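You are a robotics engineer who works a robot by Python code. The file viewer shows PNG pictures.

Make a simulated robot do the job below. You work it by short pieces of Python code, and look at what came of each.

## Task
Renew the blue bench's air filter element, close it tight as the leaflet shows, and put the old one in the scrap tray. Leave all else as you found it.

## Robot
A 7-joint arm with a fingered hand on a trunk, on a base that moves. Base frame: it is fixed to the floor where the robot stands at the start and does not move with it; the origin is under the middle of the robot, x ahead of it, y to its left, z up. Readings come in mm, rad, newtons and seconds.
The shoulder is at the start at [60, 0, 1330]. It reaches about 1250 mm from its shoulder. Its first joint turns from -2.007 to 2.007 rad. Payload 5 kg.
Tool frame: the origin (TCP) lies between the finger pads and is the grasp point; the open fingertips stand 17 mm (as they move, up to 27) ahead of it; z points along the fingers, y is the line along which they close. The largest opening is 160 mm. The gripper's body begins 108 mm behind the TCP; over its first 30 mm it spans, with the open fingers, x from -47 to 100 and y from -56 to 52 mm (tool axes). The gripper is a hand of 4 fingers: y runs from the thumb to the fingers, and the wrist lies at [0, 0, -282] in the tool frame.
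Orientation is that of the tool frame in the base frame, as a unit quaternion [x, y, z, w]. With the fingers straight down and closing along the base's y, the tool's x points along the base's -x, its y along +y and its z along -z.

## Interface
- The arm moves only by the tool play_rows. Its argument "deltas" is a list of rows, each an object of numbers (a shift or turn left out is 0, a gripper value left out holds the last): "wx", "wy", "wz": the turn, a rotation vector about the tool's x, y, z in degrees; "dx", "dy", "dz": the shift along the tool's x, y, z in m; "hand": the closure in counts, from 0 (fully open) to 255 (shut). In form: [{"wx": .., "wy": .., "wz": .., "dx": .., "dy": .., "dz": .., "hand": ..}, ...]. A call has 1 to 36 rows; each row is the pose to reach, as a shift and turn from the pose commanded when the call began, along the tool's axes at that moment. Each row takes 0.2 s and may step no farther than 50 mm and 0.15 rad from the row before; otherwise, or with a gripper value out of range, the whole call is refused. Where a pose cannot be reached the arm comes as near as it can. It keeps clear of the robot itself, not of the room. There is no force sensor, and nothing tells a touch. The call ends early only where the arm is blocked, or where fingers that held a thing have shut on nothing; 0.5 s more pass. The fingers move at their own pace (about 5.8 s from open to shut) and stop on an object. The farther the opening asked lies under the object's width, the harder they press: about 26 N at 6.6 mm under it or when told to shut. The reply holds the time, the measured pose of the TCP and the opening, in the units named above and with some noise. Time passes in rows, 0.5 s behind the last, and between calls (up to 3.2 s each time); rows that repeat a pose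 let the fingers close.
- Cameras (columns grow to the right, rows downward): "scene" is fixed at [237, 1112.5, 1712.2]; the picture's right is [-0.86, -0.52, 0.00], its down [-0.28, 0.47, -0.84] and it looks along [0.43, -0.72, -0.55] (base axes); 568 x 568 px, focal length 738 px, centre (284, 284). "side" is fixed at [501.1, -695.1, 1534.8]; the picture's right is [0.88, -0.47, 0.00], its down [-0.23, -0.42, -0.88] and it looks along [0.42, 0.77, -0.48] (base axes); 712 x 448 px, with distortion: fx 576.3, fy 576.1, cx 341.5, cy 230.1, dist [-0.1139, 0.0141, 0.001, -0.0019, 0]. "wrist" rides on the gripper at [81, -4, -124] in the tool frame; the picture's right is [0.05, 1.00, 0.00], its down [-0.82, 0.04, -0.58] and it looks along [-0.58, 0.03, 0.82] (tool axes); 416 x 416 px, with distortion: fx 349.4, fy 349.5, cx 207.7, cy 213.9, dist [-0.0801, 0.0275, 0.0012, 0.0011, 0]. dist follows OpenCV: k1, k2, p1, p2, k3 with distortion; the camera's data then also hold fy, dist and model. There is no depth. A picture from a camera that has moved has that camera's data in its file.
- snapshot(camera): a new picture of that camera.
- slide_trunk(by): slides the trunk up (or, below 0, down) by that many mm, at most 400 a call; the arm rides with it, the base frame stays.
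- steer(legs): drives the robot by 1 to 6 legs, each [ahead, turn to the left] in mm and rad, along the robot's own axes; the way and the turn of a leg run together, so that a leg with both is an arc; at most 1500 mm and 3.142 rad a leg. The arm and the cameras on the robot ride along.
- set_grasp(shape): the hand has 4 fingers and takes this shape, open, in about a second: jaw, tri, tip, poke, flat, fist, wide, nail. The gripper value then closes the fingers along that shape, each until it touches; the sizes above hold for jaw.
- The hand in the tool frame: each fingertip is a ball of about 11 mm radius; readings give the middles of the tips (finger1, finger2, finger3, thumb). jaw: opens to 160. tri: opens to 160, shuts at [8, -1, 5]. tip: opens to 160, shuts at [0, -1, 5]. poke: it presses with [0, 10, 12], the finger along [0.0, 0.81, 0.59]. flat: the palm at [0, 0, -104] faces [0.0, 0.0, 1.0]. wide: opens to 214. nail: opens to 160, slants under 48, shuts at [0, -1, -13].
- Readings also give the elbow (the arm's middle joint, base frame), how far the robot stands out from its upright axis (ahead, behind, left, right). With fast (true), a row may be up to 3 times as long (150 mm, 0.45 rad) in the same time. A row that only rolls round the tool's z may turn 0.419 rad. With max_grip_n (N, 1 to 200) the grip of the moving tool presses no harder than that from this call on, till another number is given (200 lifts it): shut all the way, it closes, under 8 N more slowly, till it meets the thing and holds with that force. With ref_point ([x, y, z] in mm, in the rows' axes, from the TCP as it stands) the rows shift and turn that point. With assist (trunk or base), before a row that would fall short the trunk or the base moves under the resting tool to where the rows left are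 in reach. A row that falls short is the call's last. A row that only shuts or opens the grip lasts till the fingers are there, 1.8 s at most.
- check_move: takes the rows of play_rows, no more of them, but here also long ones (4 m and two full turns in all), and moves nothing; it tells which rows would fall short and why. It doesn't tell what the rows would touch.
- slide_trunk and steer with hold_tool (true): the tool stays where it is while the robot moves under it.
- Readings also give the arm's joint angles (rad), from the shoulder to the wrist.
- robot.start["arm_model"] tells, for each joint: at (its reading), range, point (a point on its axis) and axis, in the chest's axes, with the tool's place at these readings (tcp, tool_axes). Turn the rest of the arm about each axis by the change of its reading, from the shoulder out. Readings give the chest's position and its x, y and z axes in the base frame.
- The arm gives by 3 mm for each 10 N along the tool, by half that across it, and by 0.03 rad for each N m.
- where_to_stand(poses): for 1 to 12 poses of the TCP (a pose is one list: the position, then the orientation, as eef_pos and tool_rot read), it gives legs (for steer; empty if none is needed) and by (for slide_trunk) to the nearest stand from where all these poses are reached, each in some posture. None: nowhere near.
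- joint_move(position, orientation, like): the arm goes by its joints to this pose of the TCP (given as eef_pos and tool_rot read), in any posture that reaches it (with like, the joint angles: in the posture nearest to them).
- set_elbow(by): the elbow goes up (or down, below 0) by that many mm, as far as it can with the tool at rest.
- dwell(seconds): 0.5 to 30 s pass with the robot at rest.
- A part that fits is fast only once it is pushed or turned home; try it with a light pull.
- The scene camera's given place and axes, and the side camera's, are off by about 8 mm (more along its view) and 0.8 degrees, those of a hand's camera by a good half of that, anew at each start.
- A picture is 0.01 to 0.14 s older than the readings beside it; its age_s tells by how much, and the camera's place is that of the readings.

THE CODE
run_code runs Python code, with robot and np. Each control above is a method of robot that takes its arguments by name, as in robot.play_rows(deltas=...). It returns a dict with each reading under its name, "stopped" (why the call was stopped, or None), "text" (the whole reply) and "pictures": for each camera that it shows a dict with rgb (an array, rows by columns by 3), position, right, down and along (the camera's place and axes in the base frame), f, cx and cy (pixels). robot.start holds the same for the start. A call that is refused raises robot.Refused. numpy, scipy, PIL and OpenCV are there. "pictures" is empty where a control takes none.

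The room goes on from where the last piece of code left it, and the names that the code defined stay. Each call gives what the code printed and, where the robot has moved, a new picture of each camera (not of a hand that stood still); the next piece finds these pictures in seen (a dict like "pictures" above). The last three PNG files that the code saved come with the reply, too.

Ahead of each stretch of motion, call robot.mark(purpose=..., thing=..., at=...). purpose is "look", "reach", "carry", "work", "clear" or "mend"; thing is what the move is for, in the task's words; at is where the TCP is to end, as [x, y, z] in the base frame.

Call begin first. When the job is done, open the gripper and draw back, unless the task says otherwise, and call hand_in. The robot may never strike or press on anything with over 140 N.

Request:
begin()

```text
The code runs in /workdir/runs/start0.
clock: 0.0
eef_pos: [572.9, -374.3, 1061.7]
tool_rot: [0.001, 1.0, 0.0, 0.0]
finger_gap: 160.0
shape: jaw
fingertips: [[29.6, 89.9, 7.5], [0.6, 90.3, 7.0], [-29.9, 89.5, 6.7], [1.3, -92.9, 4.1]]
joint angles: [0.887, 0.682, 0.332, 1.887, -0.356, 0.63, -1.906]
elbow: [289.3, -259.9, 1691.6]
trunk travel left (down, up): [-685.0, 305.0]
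robot x, y, heading: [1.3, 1.2, 0.002]
stands out: [638.0, 310.0, 350.0, 482.0]
chest position: [-1.1, -0.0, 1328.9]
chest axes: [[1.0, 0.0, -0.0001], [0.0, 1.0, 0.0001], [0.0001, -0.0001, 1.0]]
at 0 s; pictures: scene, wrist, side
```

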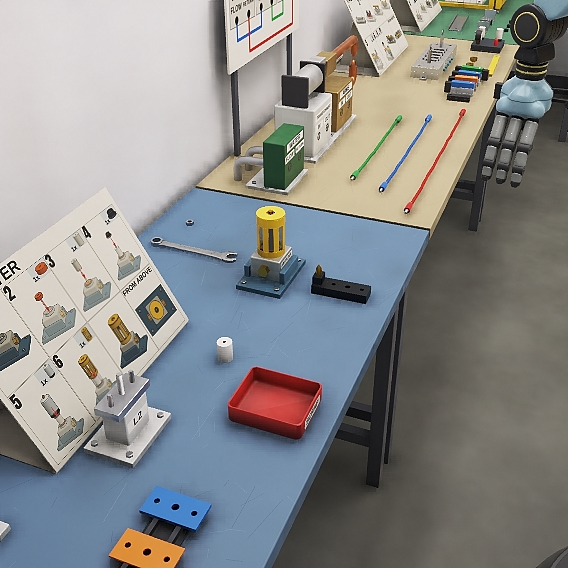

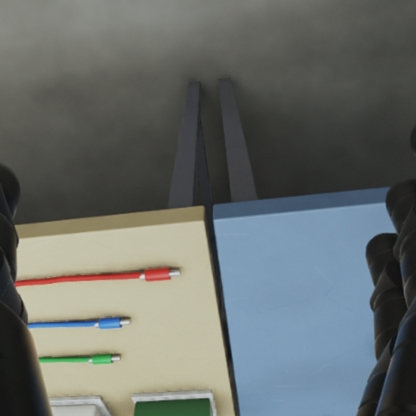

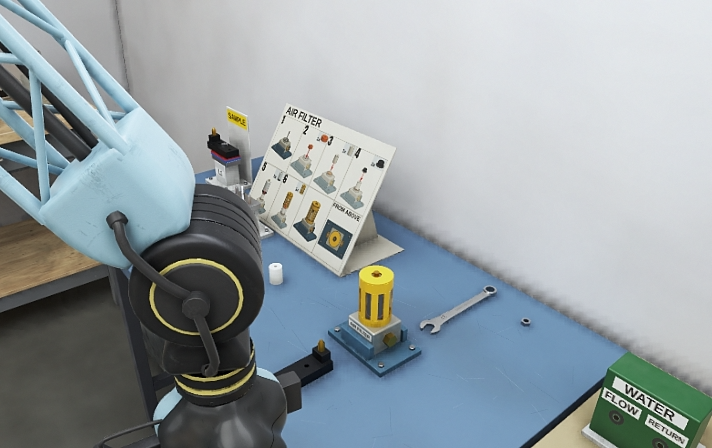

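```python
from PIL import Image
import cv2, os
print(robot.start.keys())
for k,v in robot.start.items():
    if k!='pictures': print(k, v)
P=robot.start['pictures']
for c in P:
    print(c,{k:(v if k!='rgb' else v.shape) for k,v in P[c].items()})
def crop(pic,box,s,name):
    im=Image.fromarray(pic['rgb']).crop(box)
    im=im.resize((int(im.width*s),int(im.height*s)),Image.BICUBIC); im.save(name)
crop(P['scene'],(0,170,200,480),4,'a.png')
crop(P['side'],(240,90,410,290),6,'b.png')
crop(P['scene'],(200,190,390,380),6,'c.png')
```

```text
dict_keys(['stopped', 'text', 'clock', 'eef_pos', 'tool_rot', 'finger_gap', 'shape', 'fingertips', 'joint angles', 'elbow', 'trunk travel left (down, up)', 'robot x, y, heading', 'stands out', 'chest position', 'chest axes', 'pictures', 'arm_model'])
stopped None
text clock: 0.0
eef_pos: [572.9, -374.3, 1061.7]
tool_rot: [0.001, 1.0, 0.0, 0.0]
finger_gap: 160.0
shape: jaw
fingertips: [[29.6, 89.9, 7.5], [0.6, 90.3, 7.0], [-29.9, 89.5, 6.7], [1.3, -92.9, 4.1]]
joint angles: [0.887, 0.682, 0.332, 1.887, -0.356, 0.63, -1.906]
elbow: [289.3, -259.9, 1691.6]
trunk travel left (down, up): [-685.0, 305.0]
robot x, y, heading: [1.3, 1.2, 0.002]
stands out: [638.0, 310.0, 350.0, 482.0]
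chest position: [-1.1, -0.0, 1328.9]
chest axes: [[1.0, 0.0, -0.0001], [0.0, 1.0, 0.0001], [0.0001, -0.0001, 1.0]]
clock 0.0
eef_pos [572.9, -374.3, 1061.7]
tool_rot [0.001, 1.0, 0.0, 0.0]
finger_gap 160.0
shape jaw
fingertips [[29.6, 89.9, 7.5], [0.6, 90.3, 7.0], [-29.9, 89.5, 6.7], [1.3, -92.9, 4.1]]
joint angles [0.887, 0.682, 0.332, 1.887, -0.356, 0.63, -1.906]
elbow [289.3, -259.9, 1691.6]
trunk travel left (down, up) [-685.0, 305.0]
robot x, y, heading [1.3, 1.2, 0.002]
stands out [638.0, 310.0, 350.0, 482.0]
chest position [-1.1, -0.0, 1328.9]
chest axes [[1.0, 0.0, -0.0001], [0.0, 1.0, 0.0001], [0.0001, -0.0001, 1.0]]
arm_model {'at': [0.88733, 0.68207, 0.33144, 1.88635, -0.35535, 0.63076, -1.90573], 'range': [[-1.95477, 1.95477], [-0.31416, 2.70526], [-2.56563, 2.56563], [0.03491, 2.56563], [-2.86234, 2.86234], [-2.00713, 2.00713], [-3.00197, 3.00197]], 'point': [[59.9, 0.1, -99.9], [59.9, 0.1, 0.1], [119.5, -73.0, 116.3], [289.6, -259.5, 361.9], [397.6, -313.1, 266.7], [572.2, -373.9, 13.6], [572.2, -373.9, -56.4]], 'axis': [[0.0001, -0.0001, -1.0], [0.7754, 0.6315, 0.0], [0.3981, -0.4887, 0.7763], [0.5736, 0.793, 0.2051], [0.557, -0.194, -0.8075], [0.3288, 0.9444, -0.0001], [0.0001, -0.0001, -1.0]], 'slides': [False, False, False, False, False, False, False], 'tcp': [572.2, -373.9, -268.1], 'tool_axes': [[-1.0, 0.0001, -0.0001], [0.0001, 1.0, -0.0001], [0.0001, -0.0001, -1.0]]}
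scene {'position': array([ 237. , 1112.5, 1712.2]), 'right': array([-0.8555, -0.5178,  0.    ]), 'down': array([-0.2839,  0.4691, -0.8363]), 'along': array([ 0.4331, -0.7154, -0.5483]), 'f': 737.7, 'cx': 284.0, 'cy': 284.0, 'age_s': 0.061, 'rgb': (568, 568, 3)}
wrist {'position': array([ 490.1, -378.6, 1185.3]), 'right': array([-5.170e-02,  9.987e-01,  8.000e-04]), 'down': array([0.8152, 0.0417, 0.5776]), 'along': array([ 0.5768,  0.0305, -0.8163]), 'f': 349.4, 'cx': 207.7, 'cy': 213.9, 'fy': 349.5, 'dist': array([-0.0801,  0.0275,  0.0012,  0.0011,  0.    ]), 'model': 'radial', 'age_s': 0.041, 'rgb': (416, 416, 3)}
side {'position': array([ 501.1, -695.1, 1534.8]), 'right': array([ 0.8809, -0.4733,  0.    ]), 'down': array([-0.2272, -0.4229, -0.8772]), 'along': array([ 0.4152,  0.7728, -0.4801]), 'f': 576.3, 'cx': 341.5, 'cy': 230.1, 'fy': 576.1, 'dist': array([-0.1139,  0.0141,  0.001 , -0.0019,  0.    ]), 'model': 'radial', 'age_s': 0.058, 'rgb': (448, 712, 3)}
at 0 s; pictures: a.png, b.png, c.png
```

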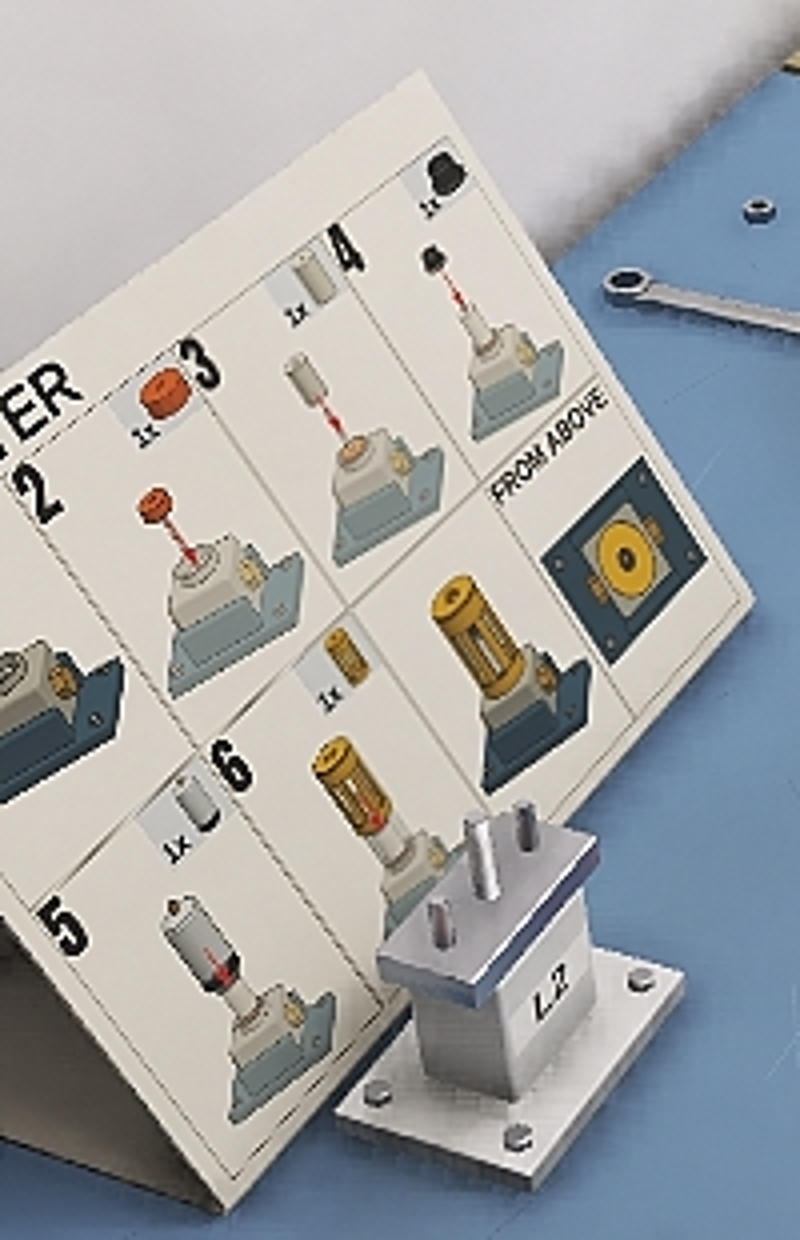

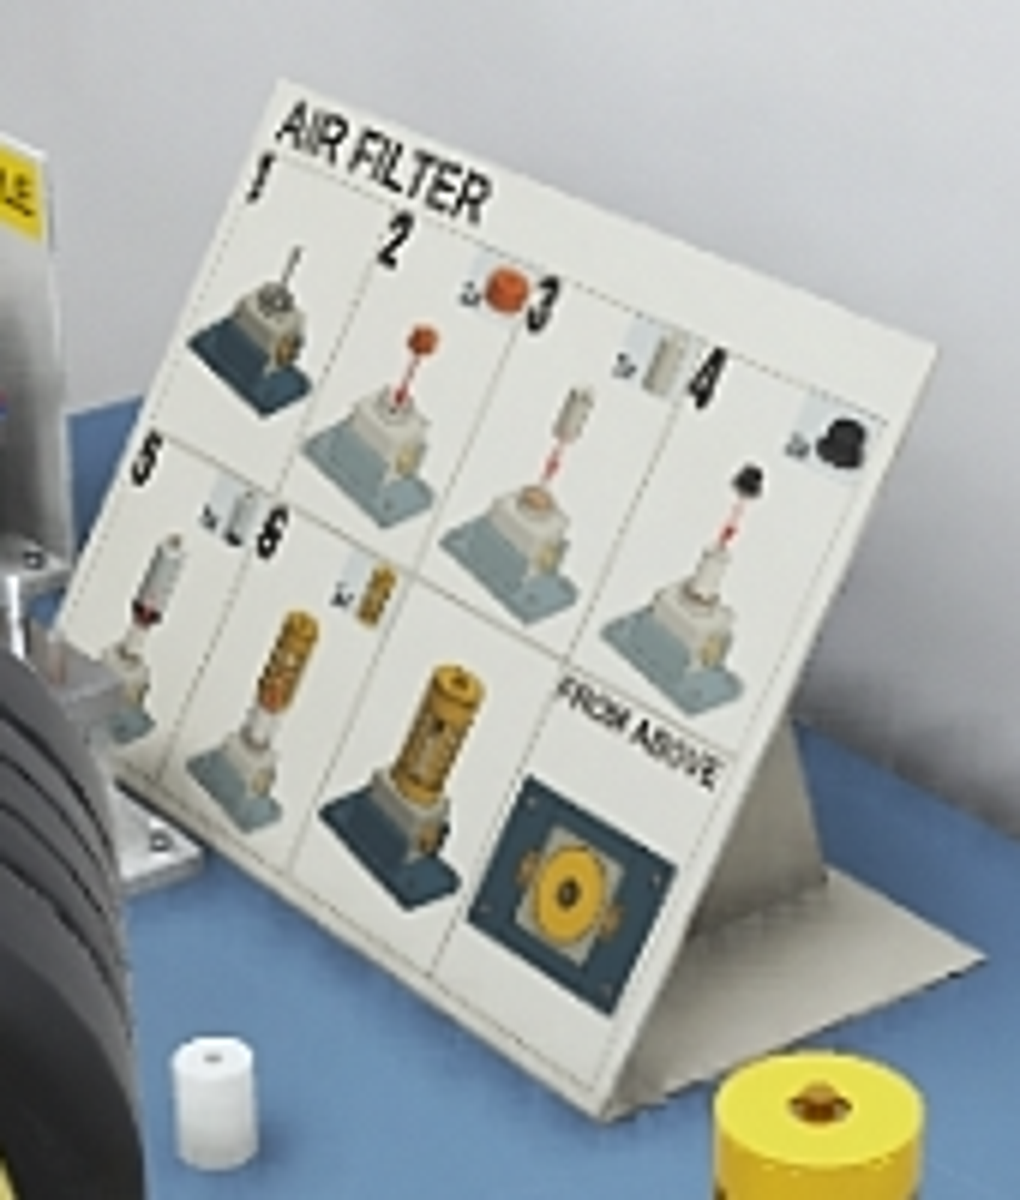

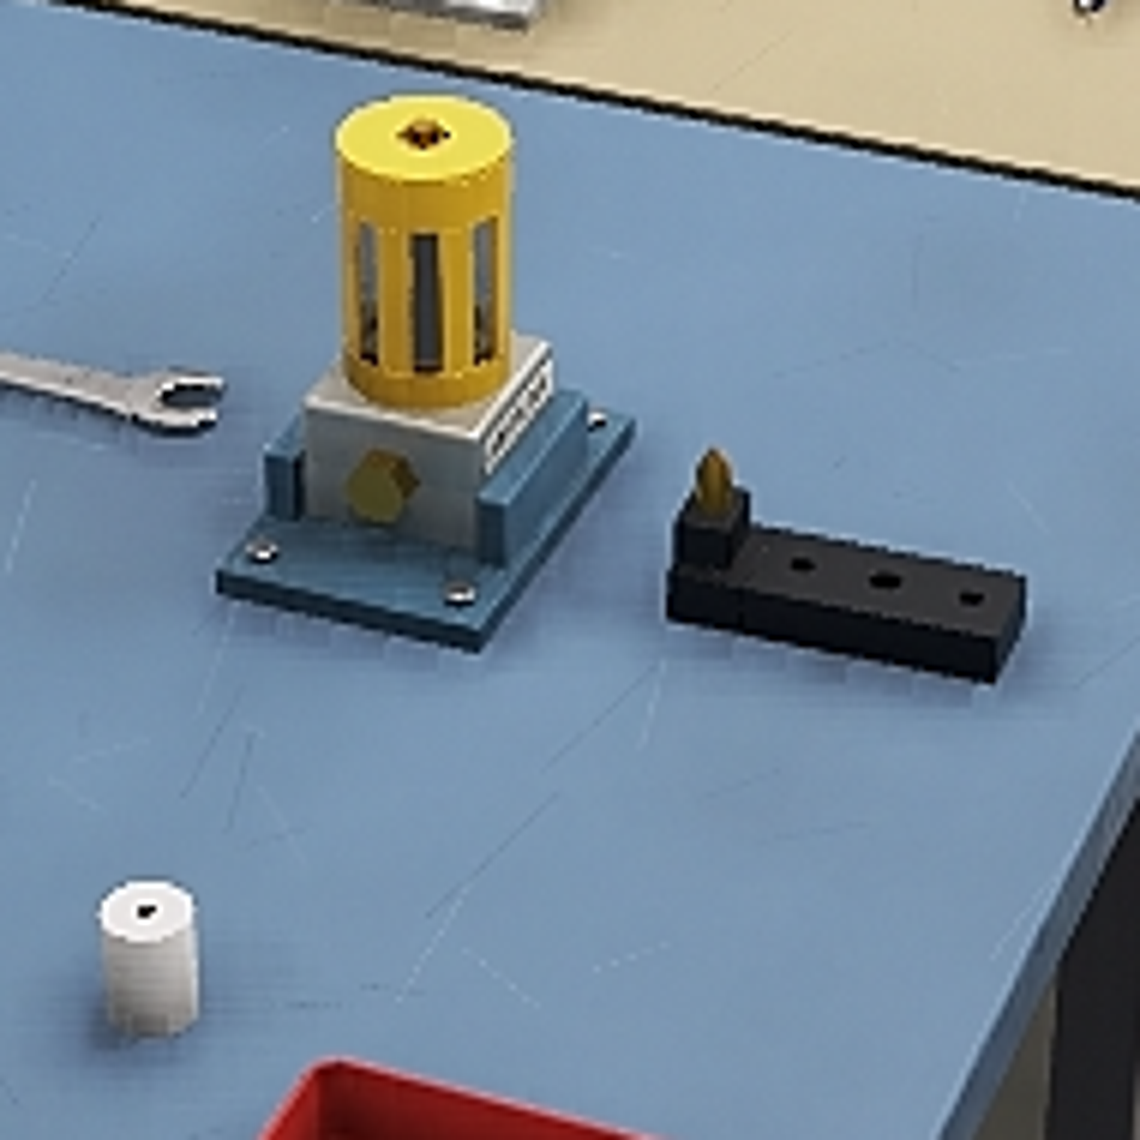

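```python
def snap(c):
    r=robot.snapshot(camera=c)
    return r['pictures'][c]
def avg(c,n=8):
    ps=[snap(c) for i in range(n)]
    p=dict(ps[-1]); p['rgb']=np.clip(np.mean([q['rgb'].astype(float) for q in ps],0),0,255).round().astype(np.uint8)
    for k in ['position','right','down','along']: p[k]=np.mean([q[k] for q in ps],0)
    return p
r=robot.snapshot(camera='side'); print(r['text'])
S0=avg('scene'); D0=avg('side')
def crop(pic,box,s,name,grid=False,gamma=1.0):
    a=pic['rgb'] if isinstance(pic,dict) else pic
    if gamma!=1.0: a=(255*(a/255.)**gamma).astype(np.uint8)
    im=Image.fromarray(a).crop(box)
    im=im.resize((int(im.width*s),int(im.height*s)),Image.LANCZOS)
    if name: im.save(name)
    return im
crop(D0,(310,250,440,390),8,'a.png')
crop(S0,(20,320,150,470),8,'b.png')
crop(S0,(20,195,160,350),8,'c.png')
print(robot.snapshot(camera='side')['text'])
```

```text
taken
taken
at 0 s; pictures: a.png, b.png, c.png
```

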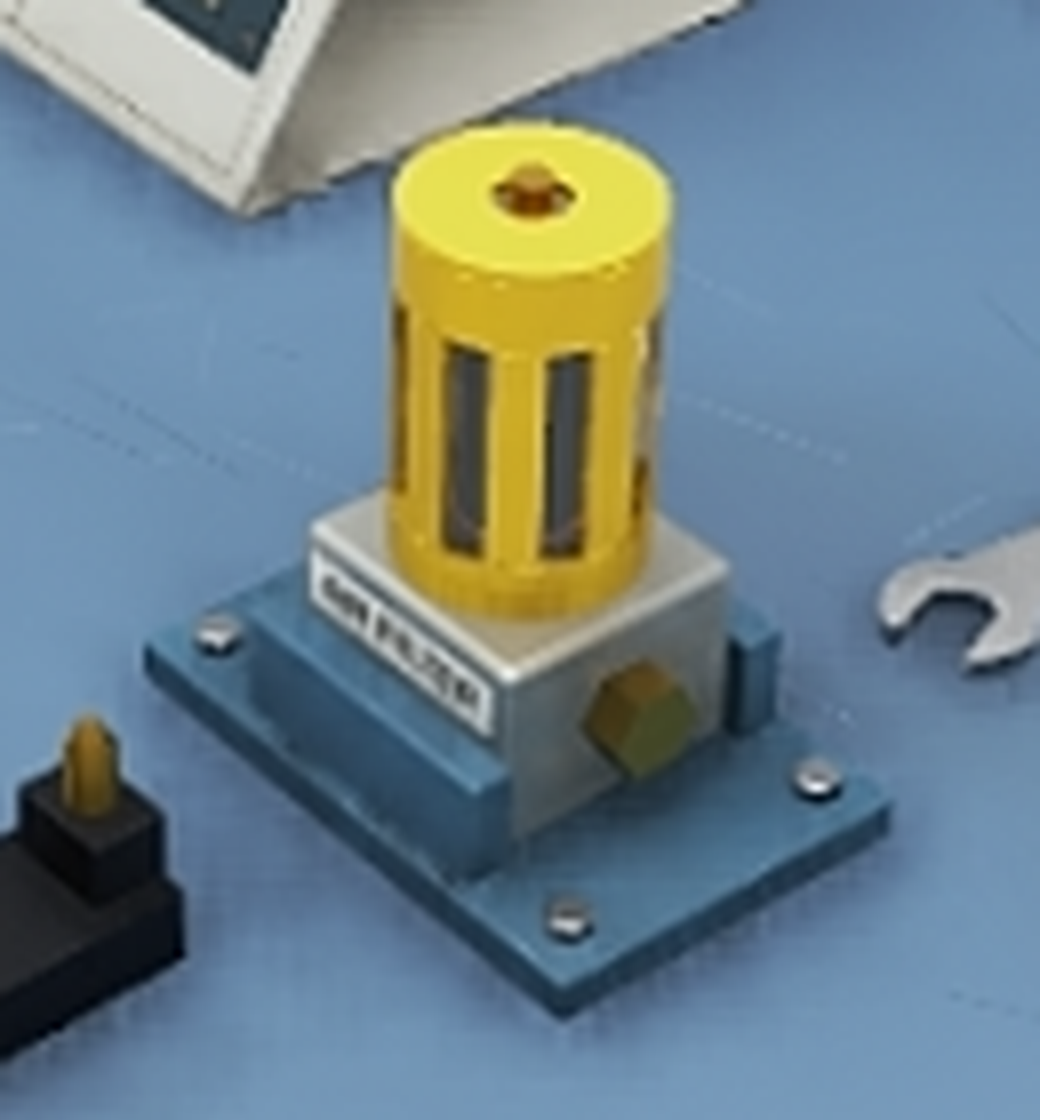

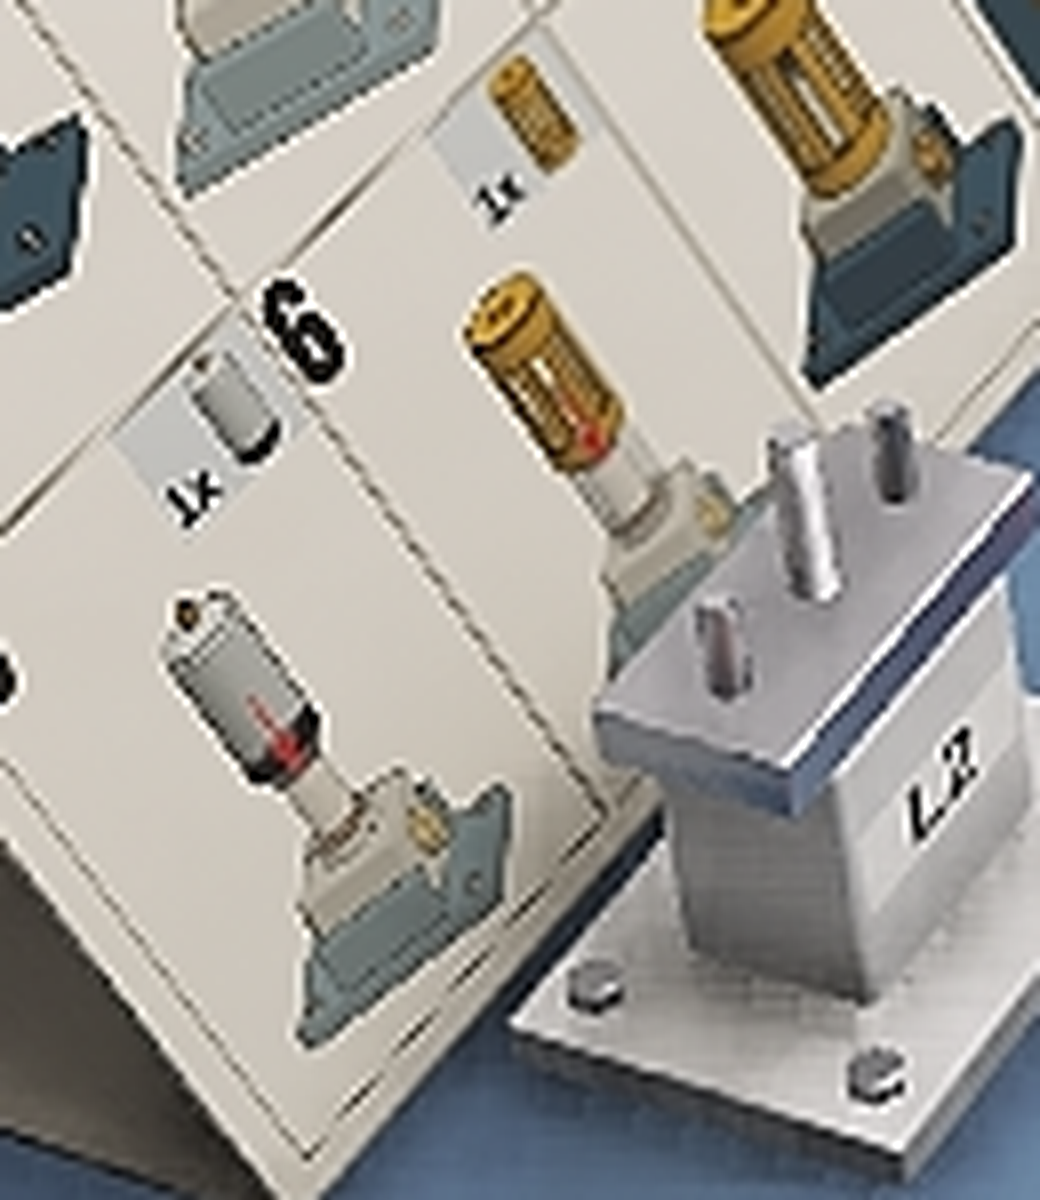

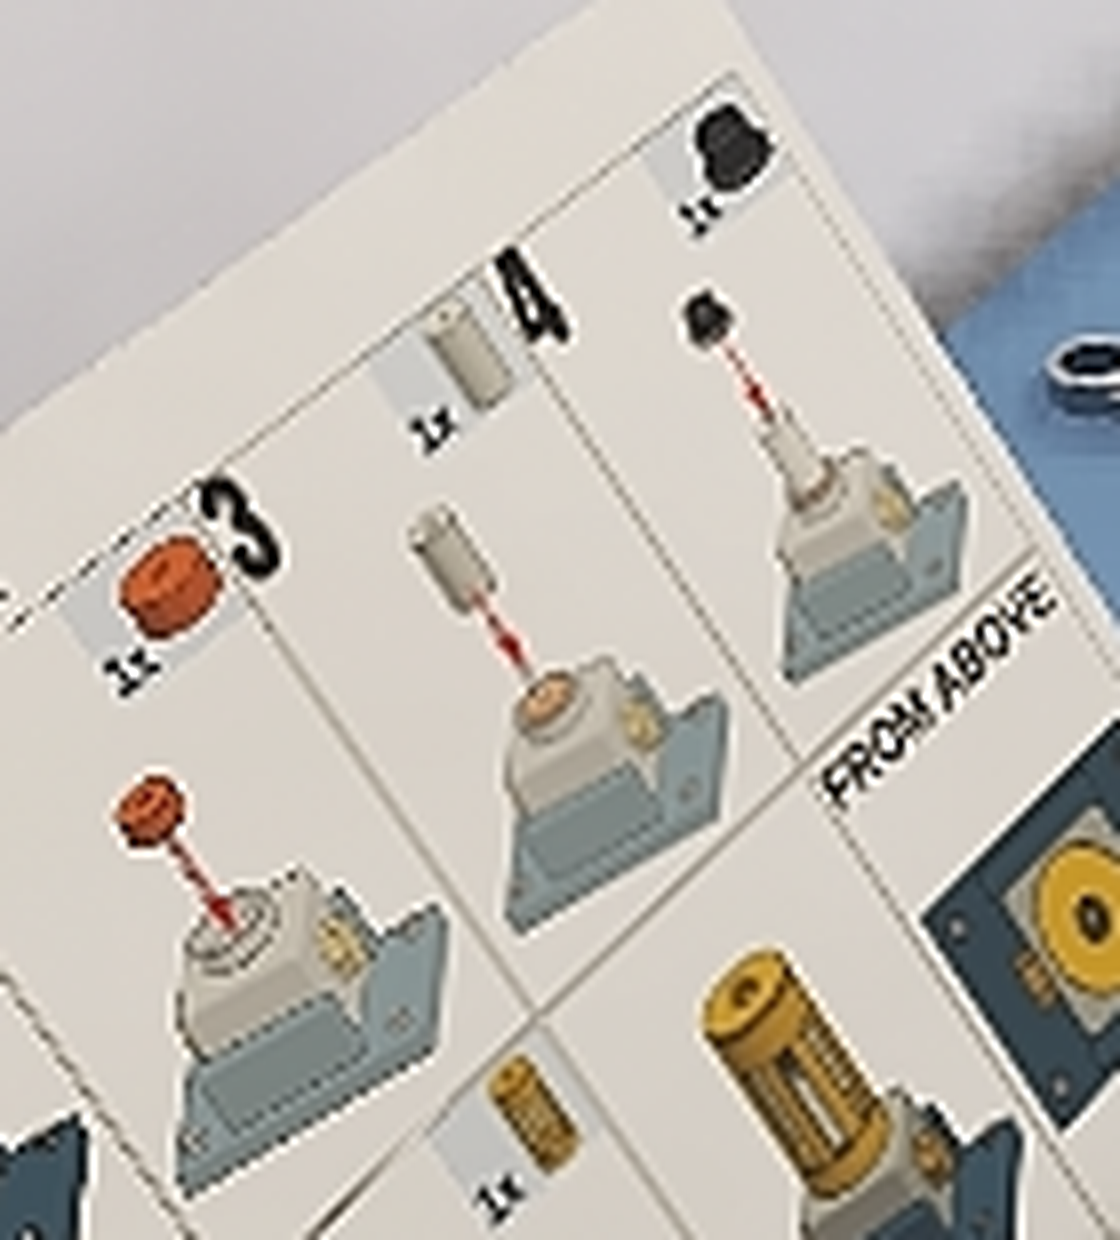

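```python
from scipy.spatial.transform import Rotation as Rot
from scipy.optimize import least_squares
from PIL import ImageDraw
def camR(p): return np.array([p['right'],p['down'],p['along']],float)
def Kd(p): return np.array([[p['f'],0,p['cx']],[0,p.get('fy',p['f']),p['cy']],[0,0,1.]]), np.array(p.get('dist',np.zeros(5)),float)
def ray(p,uv):
    K,d=Kd(p)
    n=cv2.undistortPointsIter(np.array([[uv]],float),K,d,None,None,(3,50,1e-9))[0,0]
    v=camR(p).T@np.array([n[0],n[1],1.]); return np.array(p['position'],float), v/np.linalg.norm(v)
def proj(p,X):
    X=np.atleast_2d(np.array(X,float)); K,d=Kd(p)
    c=(X-p['position'])@camR(p).T
    x=c[:,0]/c[:,2]; y=c[:,1]/c[:,2]; r2=x*x+y*y
    k=1+d[0]*r2+d[1]*r2*r2+d[4]*r2**3
    xd=x*k+2*d[2]*x*y+d[3]*(r2+2*x*x); yd=y*k+d[2]*(r2+2*y*y)+2*d[3]*x*y
    return np.stack([K[0,0]*xd+K[0,2],K[1,1]*yd+K[1,2]],1)
def tri(obs):
    A=np.zeros((3,3));b=np.zeros(3)
    for p,uv in obs:
        o,v=ray(p,uv);M=np.eye(3)-np.outer(v,v);A+=M;b+=M@o
    X=np.linalg.solve(A,b)
    return X,[np.round(proj(p,X)[0]-uv,1) for p,uv in obs]
def onz(p,uv,z):
    o,v=ray(p,uv); return o+v*(z-o[2])/v[2]
np.set_printoptions(precision=2,suppress=True,linewidth=150)
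sc=lambda x,y:(200+x/6,190+y/6)
sd=lambda x,y:(310+x/8,250+y/8)
pairs={'top':(sc(424,137),sd(533,198)),
 'screwFL':(sc(459,592),sd(217,632)),
 'screwFR':(sc(595,417),sd(568,917)),
 'plateFL':(sc(481,627),sd(146,645)),
 'plateFR':(sc(636,416),sd(564,990)),
 'headFL':(sc(478,436),sd(311,530)),
 'headFR':(sc(551,344),sd(511,676)),
 'elem':(sc(148,911),(240+213/6,90+1057/6)),
 'pin':(sc(714,449),sd(90,715)),
 'nut':((759/4,170+208/4),(525.5,321)),
 'leafTR':((420/4,170+68/4),(240+938/6,90+345/6)),
 'leafBR':((757/4,170+598/4),(240+603/6,90+1120/6)),
}
for k,(a,b) in pairs.items():
    print(k,*tri([(S0,a),(D0,b)]))
W0=avg('wrist')
crop(W0,(0,0,416,416),2.5,'a.png',gamma=0.7)
crop(S0,(330,0,568,240),5,'b.png')
crop(S0,(130,180,450,460),4,'c.png')
```

```text
top [ 941.81   -8.32 1010.22] [array([2.2, 2.5]), array([ 2.5, -3.2])]
screwFL [895.15  45.92 874.05] [array([2.2, 2.1]), array([ 2.4, -2.5])]
screwFR [913.53 -76.1  875.21] [array([1.7, 1.6]), array([ 2.1, -2.3])]
plateFL [881.18  54.37 869.54] [array([2.3, 2. ]), array([ 2.4, -2.5])]
plateFR [904.23 -90.53 870.8 ] [array([1.9, 1.7]), array([ 2.3, -2.5])]
headFL [904.23  18.35 918.68] [array([2.2, 2.2]), array([ 2.5, -2.8])]
headFR [915.27 -47.47 919.33] [array([1.8, 1.8]), array([ 2.2, -2.5])]
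elem [867.18 268.02 895.1 ] [array([2.6, 2.5]), array([ 2.2, -2.3])]
pin [832.11 -16.56 918.99] [array([2.1, 1.8]), array([ 2.5, -2.5])]
nut [1226.55  -97.06  867.42] [array([1.8, 2.4]), array([ 2.2, -3.1])]
leafTR [1138.12  242.61 1120.48] [array([2.2, 3.7]), array([ 1.8, -3.2])]
leafBR [991.63 212.86 862.83] [array([2.4, 2.5]), array([ 2.1, -2.5])]
at 0 s; pictures: a.png, b.png, c.png
```

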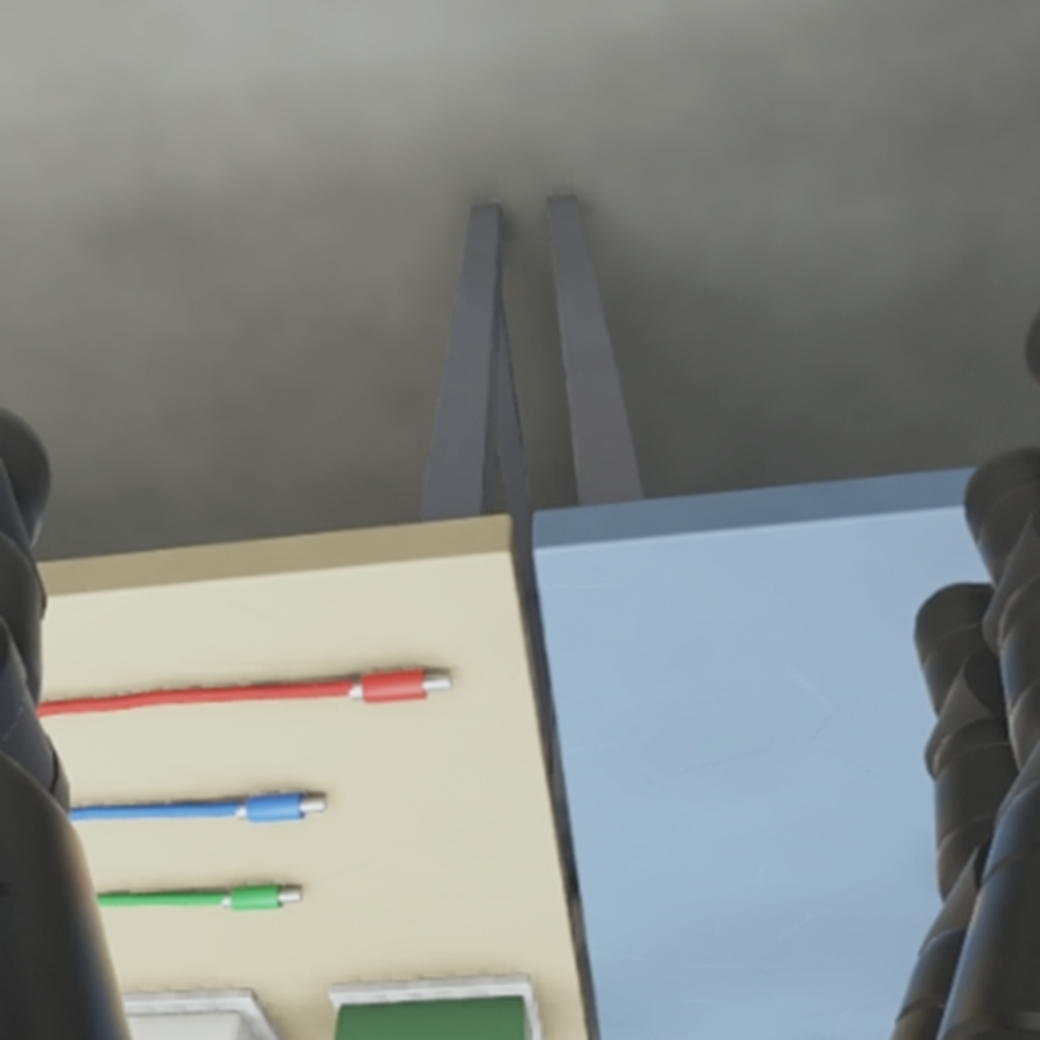

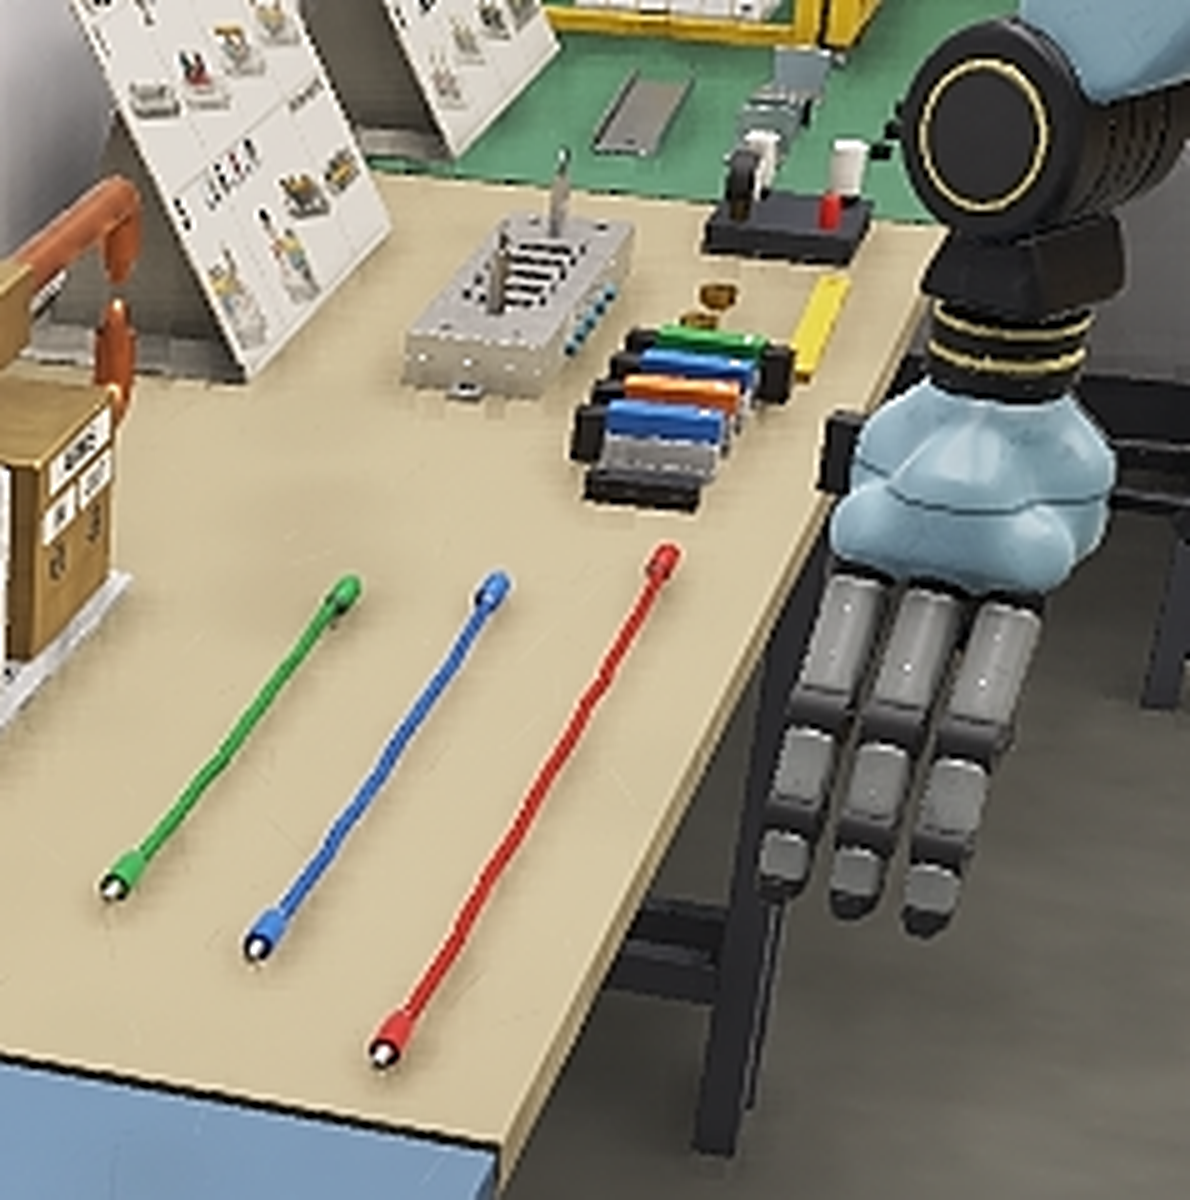

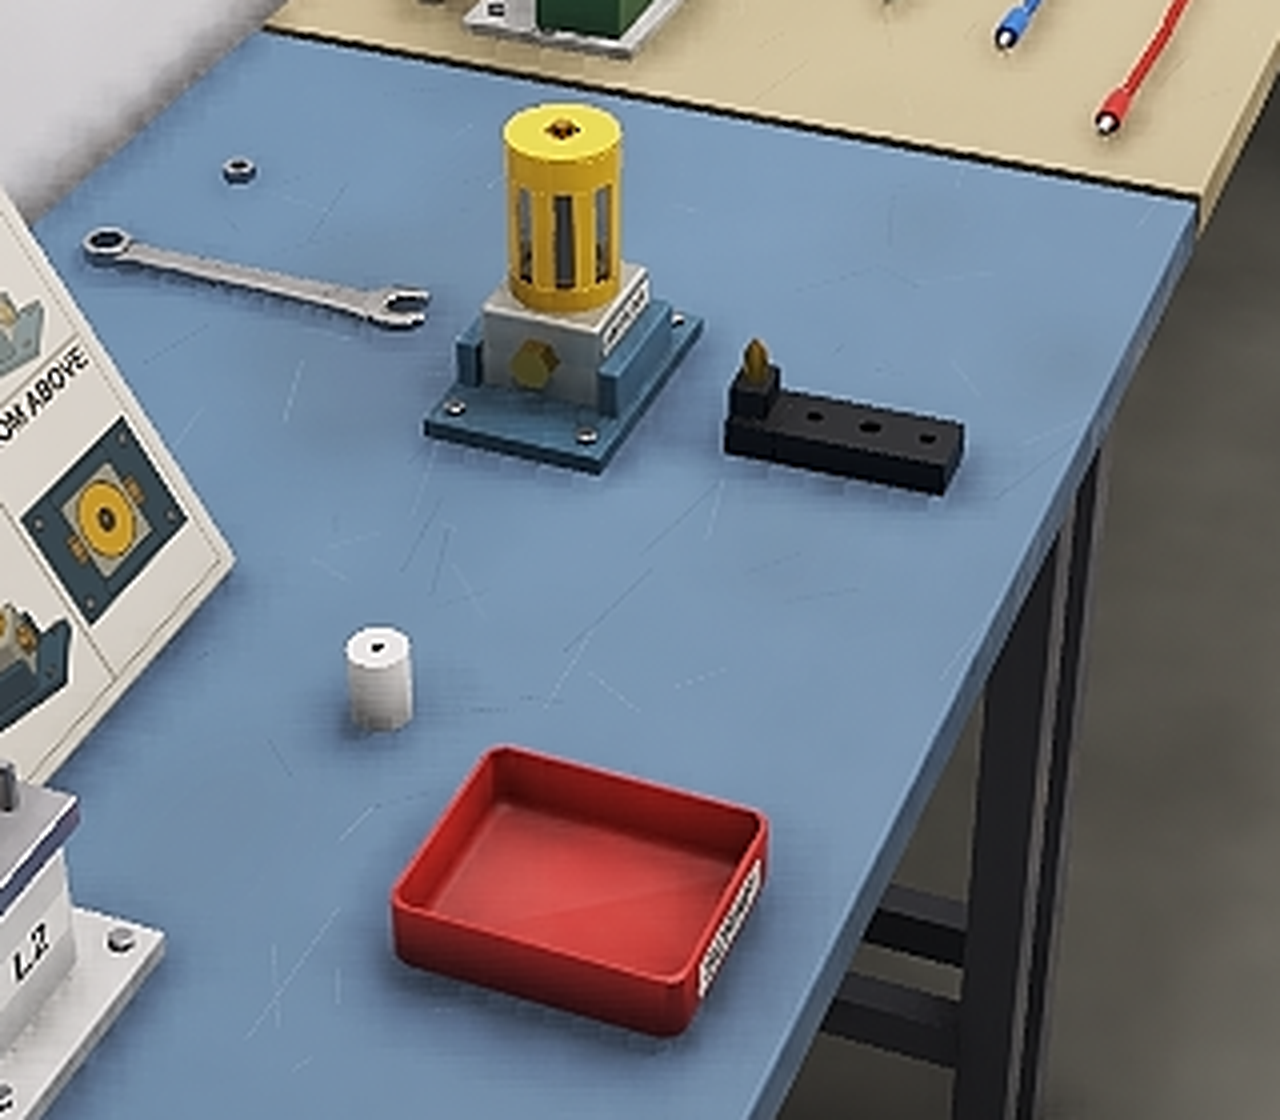

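```python
for i in range(5):
    r=robot.snapshot(camera='wrist'); p=r['pictures']['wrist']; print(list(r.keys()),p['position'],np.array2string(camR(p).ravel(),precision=4))
def ortho(p,z,xr=(600,1300),yr=(-400,600),s=1.0):
    xs=np.arange(xr[1],xr[0],-1/s); ys=np.arange(yr[1],yr[0],-1/s)
    Y,X=np.meshgrid(ys,xs); uv=proj(p,np.stack([X.ravel(),Y.ravel(),np.full(X.size,z)],1)).reshape(*X.shape,2).astype(np.float32)
    im=cv2.remap(p['rgb'],uv[...,0]-.5,uv[...,1]-.5,cv2.INTER_CUBIC)
    im=Image.fromarray(im); d=ImageDraw.Draw(im)
    for x in range(int(xr[0]//100*100),int(xr[1]),100):
        for y in range(int(yr[0]//100*100),int(yr[1]),100):
            u=(yr[1]-y)*s; v=(xr[1]-x)*s; d.ellipse([u-2,v-2,u+2,v+2],fill='red'); d.text((u+3,v),f'{x},{y}',fill='black')
    return im
ortho(S0,859).save('a.png'); ortho(D0,859).save('b.png')
AM=robot.start['arm_model']
def fk(q,chest=np.array([0,0,1330.])):
    R=np.eye(3);t=np.zeros(3)
    for i in range(7):
        a=np.array(AM['axis'][i]);a=a/np.linalg.norm(a);p=np.array(AM['point'][i])
        Ri=Rot.from_rotvec(a*(q[i]-AM['at'][i])).as_matrix(); ti=p-Ri@p
        t=R@ti+t;R=R@Ri
    return R@np.array(AM['tcp'])+t+chest, R@np.array(AM['tool_axes']).T
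print(robot.where_to_stand(poses=[[942,-8,1130,0,1,0,0],[942,-8,950,0,1,0,0],[867,268,880,0,1,0,0],[730,300,900,0,1,0,0]]))
print(robot.check_move(deltas=[{'dx':-0.369,'dy':0.366,'dz':-0.03}]))
```

```text
['stopped', 'text', 'taken', 'pictures'] [ 490.1 -378.6 1185.3] [-0.0517  0.9987  0.0008  0.8152  0.0417  0.5776  0.5768  0.0305 -0.8163]
['stopped', 'text', 'taken', 'pictures'] [ 490.1 -378.6 1185.3] [-0.0517  0.9987  0.0008  0.8152  0.0417  0.5776  0.5768  0.0305 -0.8163]
['stopped', 'text', 'taken', 'pictures'] [ 490.1 -378.6 1185.3] [-0.0517  0.9987  0.0008  0.8152  0.0417  0.5776  0.5768  0.0305 -0.8163]
['stopped', 'text', 'taken', 'pictures'] [ 490.1 -378.6 1185.3] [-0.0517  0.9987  0.0008  0.8152  0.0417  0.5776  0.5768  0.0305 -0.8163]
['stopped', 'text', 'taken', 'pictures'] [ 490.1 -378.6 1185.3] [-0.0517  0.9987  0.0008  0.8152  0.0417  0.5776  0.5768  0.0305 -0.8163]
{'stopped': None, 'text': 'legs: [[150.0, 0.0]]\nby: 0.0', 'legs': [[150.0, 0.0]], 'by': 0.0, 'pictures': {}}
{'stopped': None, 'text': 'every row is in reach\nfingertips at the last pose, as now bent (base frame): [[911.0, 82.0, 1085.0], [941.0, 82.0, 1085.0], [971.0, 82.0, 1085.0], [941.0, -100.0, 1088.0]]', 'every row is in reach': '', 'fingertips at the last pose, as now bent (base frame)': [[911.0, 82.0, 1085.0], [941.0, 82.0, 1085.0], [971.0, 82.0, 1085.0], [941.0, -100.0, 1088.0]], 'pictures': {}}
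at 0 s; pictures: scene, wrist, side, a.png, b.png
```

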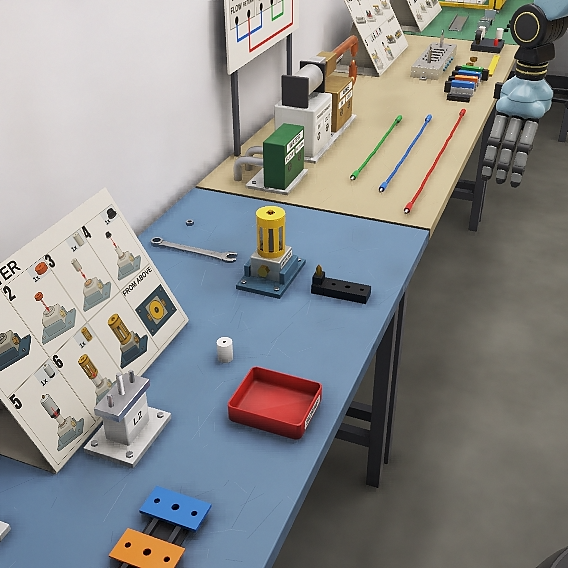

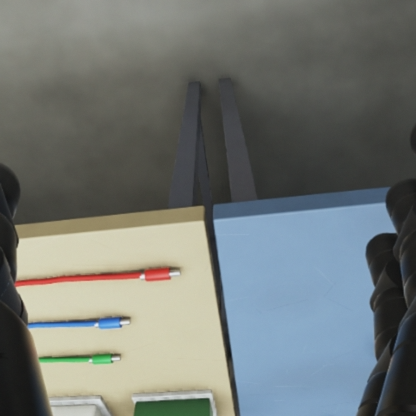

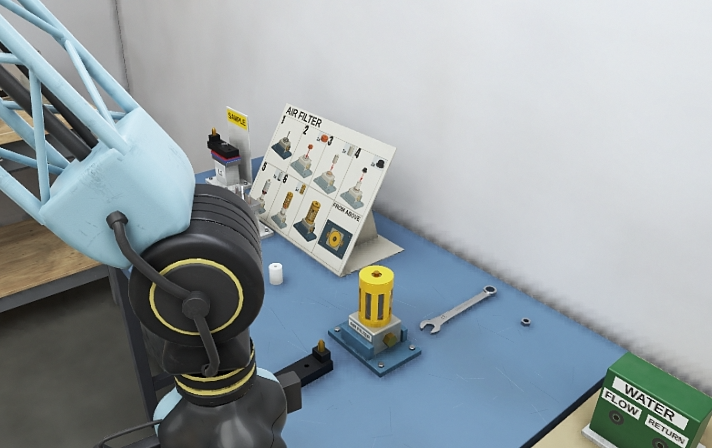

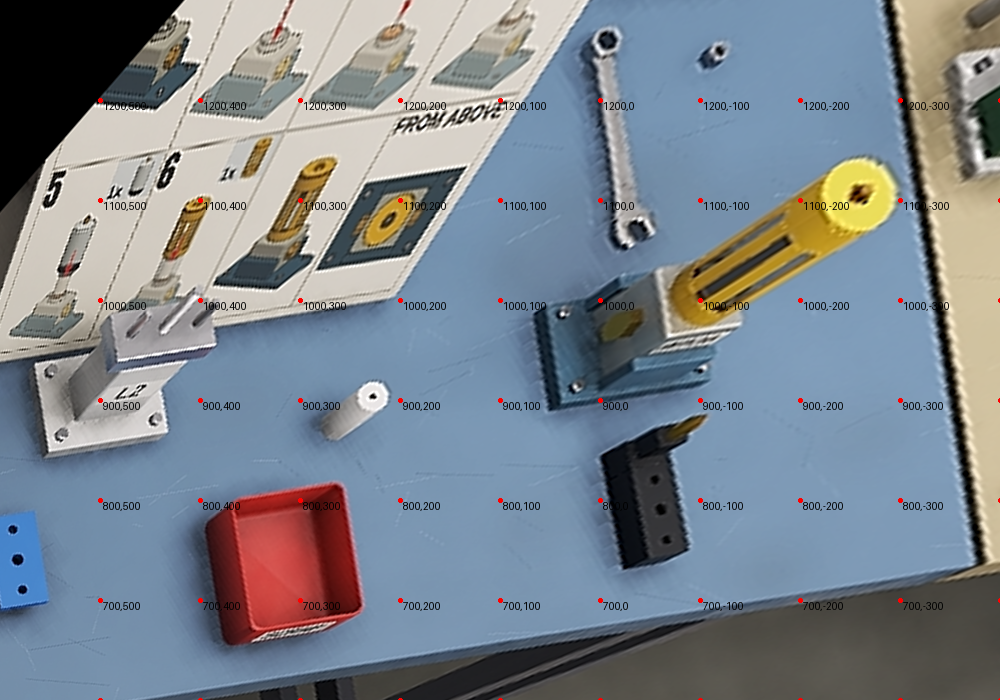

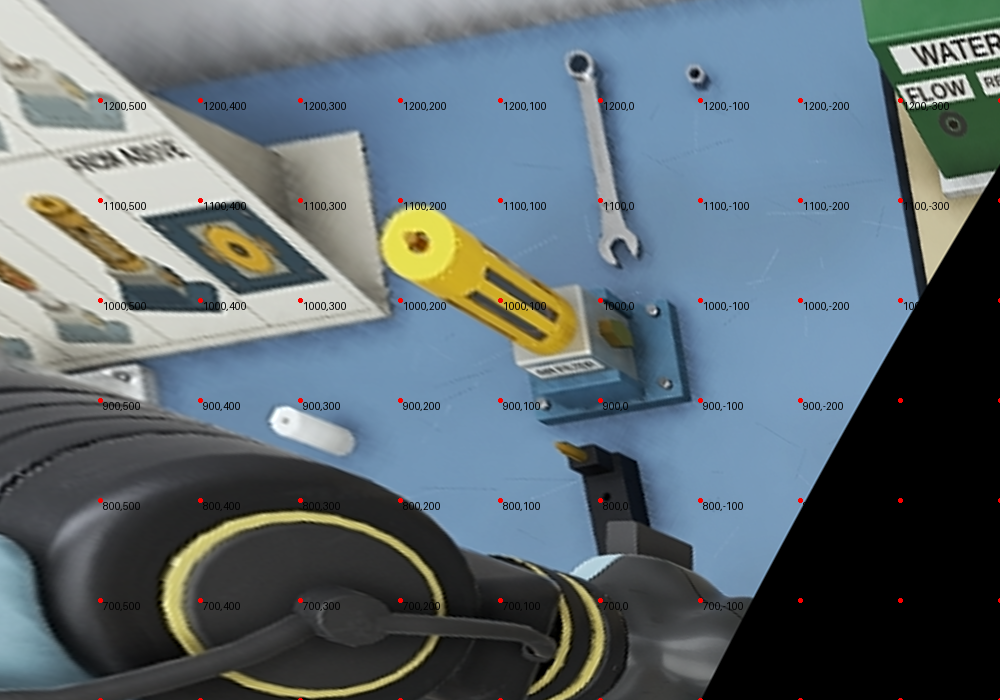

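```python
R0=np.diag([-1.,1.,-1.])
def RY(yaw): return Rot.from_euler('z',yaw,degrees=True).as_matrix()@R0
CMD={'p':np.array([572.2,-373.9,1061.9]),'R':R0.copy(),'h':0}
LOG=[]
def cnt(gap): return float(np.clip(255*(1-gap/160.),0,255))
def mkrows(poses):
    rows=[]
    for p,R,h in poses:
        d=CMD['R'].T@(np.array(p,float)-CMD['p'])/1000; w=Rot.from_matrix(CMD['R'].T@R).as_rotvec(degrees=True)
        r=dict(dx=float(d[0]),dy=float(d[1]),dz=float(d[2]),wx=float(w[0]),wy=float(w[1]),wz=float(w[2]))
        if h is not None: r['hand']=int(round(h))
        rows.append(r)
    return rows
def status(r):
    q=r['joint angles']; pf,Rf=fk(q,np.array([0,0,1330.+(-685.0-r['trunk travel left (down, up)'][0])]))
    Rm=Rot.from_quat(r['tool_rot']).as_matrix()
    print('t',r['clock'],'stopped',r['stopped'],'cmd',CMD['p'],'meas-cmd',np.array(r['eef_pos'])-CMD['p'],'fk-cmd',pf-CMD['p'],'rot err deg',Rot.from_matrix(Rm@CMD['R'].T).as_rotvec(degrees=True),Rot.from_matrix(Rf@CMD['R'].T).as_rotvec(degrees=True))
    print(' gap',r['finger_gap'],'tips',r['fingertips'],'q',q,'trunk',r['trunk travel left (down, up)'])
def play(poses,**kw):
    r=robot.play_rows(deltas=mkrows(poses),**kw)
    CMD['p']=np.array(poses[-1][0],float); CMD['R']=poses[-1][1].copy()
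    for _,_,h in poses:
        if h is not None: CMD['h']=h
    LOG.append((dict(CMD),{k:v for k,v in r.items() if k!='pictures'}))
    status(r)
    if r['stopped']: print(r['text'])
    return r
def path(wps,R1=None,hand=None,v=45.,a=18.,blend=40.,w=0.14,vend=None,rspan=(0,1)):
    pts=[CMD['p']]+[np.array(x,float) for x in wps]
    dense=[pts[0]]
    for i in range(1,len(pts)-1):
        l0=np.linalg.norm(pts[i]-pts[i-1]);l1=np.linalg.norm(pts[i+1]-pts[i])
        bl=blend[i-1] if hasattr(blend,'__len__') else blend
        b0=min(bl,l0*(0.5 if i>1 else 1));b1=min(bl,l1*(0.5 if i<len(pts)-2 else 1))
        A=pts[i]+(pts[i-1]-pts[i])/l0*b0;B=pts[i]+(pts[i+1]-pts[i])/l1*b1
        for t in np.linspace(0,1,20): dense.append((1-t)**2*A+2*t*(1-t)*pts[i]+t*t*B)
    dense.append(pts[-1]);dense=np.array(dense)
    s=np.r_[0,np.cumsum(np.linalg.norm(np.diff(dense,axis=0),axis=1))];L=s[-1]
    R1=CMD['R'] if R1 is None else R1
    rv=Rot.from_matrix(R1@CMD['R'].T).as_rotvec();ang=np.linalg.norm(rv)
    if ang>1e-6: v=min(v,w*L*(rspan[1]-rspan[0])/ang)
    ss=np.linspace(0,L,2001);m=(ss[1:]+ss[:-1])/2
    vv=np.minimum(v,np.minimum(np.sqrt(2*a*m),np.sqrt(2*(a if vend is None else vend)*(L-m))))
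    T=np.r_[0,np.cumsum(np.diff(ss)/vv)];n=max(1,int(np.ceil(T[-1])))
    out=[]
    for k in range(1,n+1):
        sk=np.interp(T[-1]*k/n,T,ss);p=np.array([np.interp(sk,s,dense[:,j]) for j in range(3)])
        f=np.clip((sk/L-rspan[0])/(rspan[1]-rspan[0]),0,1)
        out.append((p,Rot.from_rotvec(rv*f).as_matrix()@CMD['R'],hand))
    return out
def go(wps,R1=None,hand=None,kw={},**k): return play(path(wps,R1,hand,**k),**kw)
RG=RY(-90)
for tgt in [[942,-8,1130],[942,-8,940],[867,268,885],[730,330,900],[900,130,880],[800,130,940]]:
    print(tgt,robot.check_move(deltas=mkrows([([942,-8,1100],RG,None),(tgt,RG,None)]))['text'])
def rect(p,quad,w,h):
    M=cv2.getPerspectiveTransform(np.float32(quad)-.5,np.float32([[0,0],[w,0],[w,h],[0,h]])); return Image.fromarray(cv2.warpPerspective(p['rgb'],M,(w,h),flags=cv2.INTER_CUBIC))
rect(S0,[(130+697/4,180+958/4),(130+763/4,180+845/4),(130+763/4,180+900/4),(130+697/4,180+1013/4)],700,200).save('a.png')
for u in [(393,200),(673,200)]: print(onz(D0,sd(*u),1008))
for u in [(336,137),(513,137)]: print(onz(S0,sc(*u),1012))
for u in [(100,911),(196,911)]: print(onz(S0,sc(*u),899))
```

```text
[942, -8, 1130] every row is in reach
fingertips at the last pose, as now bent (base frame): [[1032.0, 22.0, 1123.0], [1032.0, -8.0, 1123.0], [1032.0, -38.0, 1123.0], [850.0, -8.0, 1126.0]]
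[942, -8, 940] every row is in reach
fingertips at the last pose, as now bent (base frame): [[1032.0, 22.0, 933.0], [1032.0, -8.0, 933.0], [1032.0, -38.0, 933.0], [850.0, -8.0, 936.0]]
[867, 268, 885] every row is in reach
fingertips at the last pose, as now bent (base frame): [[957.0, 298.0, 878.0], [957.0, 268.0, 878.0], [957.0, 238.0, 878.0], [775.0, 268.0, 881.0]]
[730, 330, 900] every row is in reach
fingertips at the last pose, as now bent (base frame): [[820.0, 360.0, 893.0], [820.0, 330.0, 893.0], [820.0, 300.0, 893.0], [638.0, 330.0, 896.0]]
[900, 130, 880] every row is in reach
fingertips at the last pose, as now bent (base frame): [[990.0, 160.0, 873.0], [990.0, 130.0, 873.0], [990.0, 100.0, 873.0], [808.0, 130.0, 876.0]]
[800, 130, 940] every row is in reach
fingertips at the last pose, as now bent (base frame): [[890.0, 160.0, 933.0], [890.0, 130.0, 933.0], [890.0, 100.0, 933.0], [708.0, 130.0, 936.0]]
[ 908.75    1.51 1008.  ]
[ 960.19  -26.28 1008.  ]
[ 975.14    2.95 1012.  ]
[ 923.91  -28.05 1012.  ]
[884.7  276.12 899.  ]
[860.12 261.24 899.  ]
at 0 s; pictures: scene, wrist, side, a.png
```

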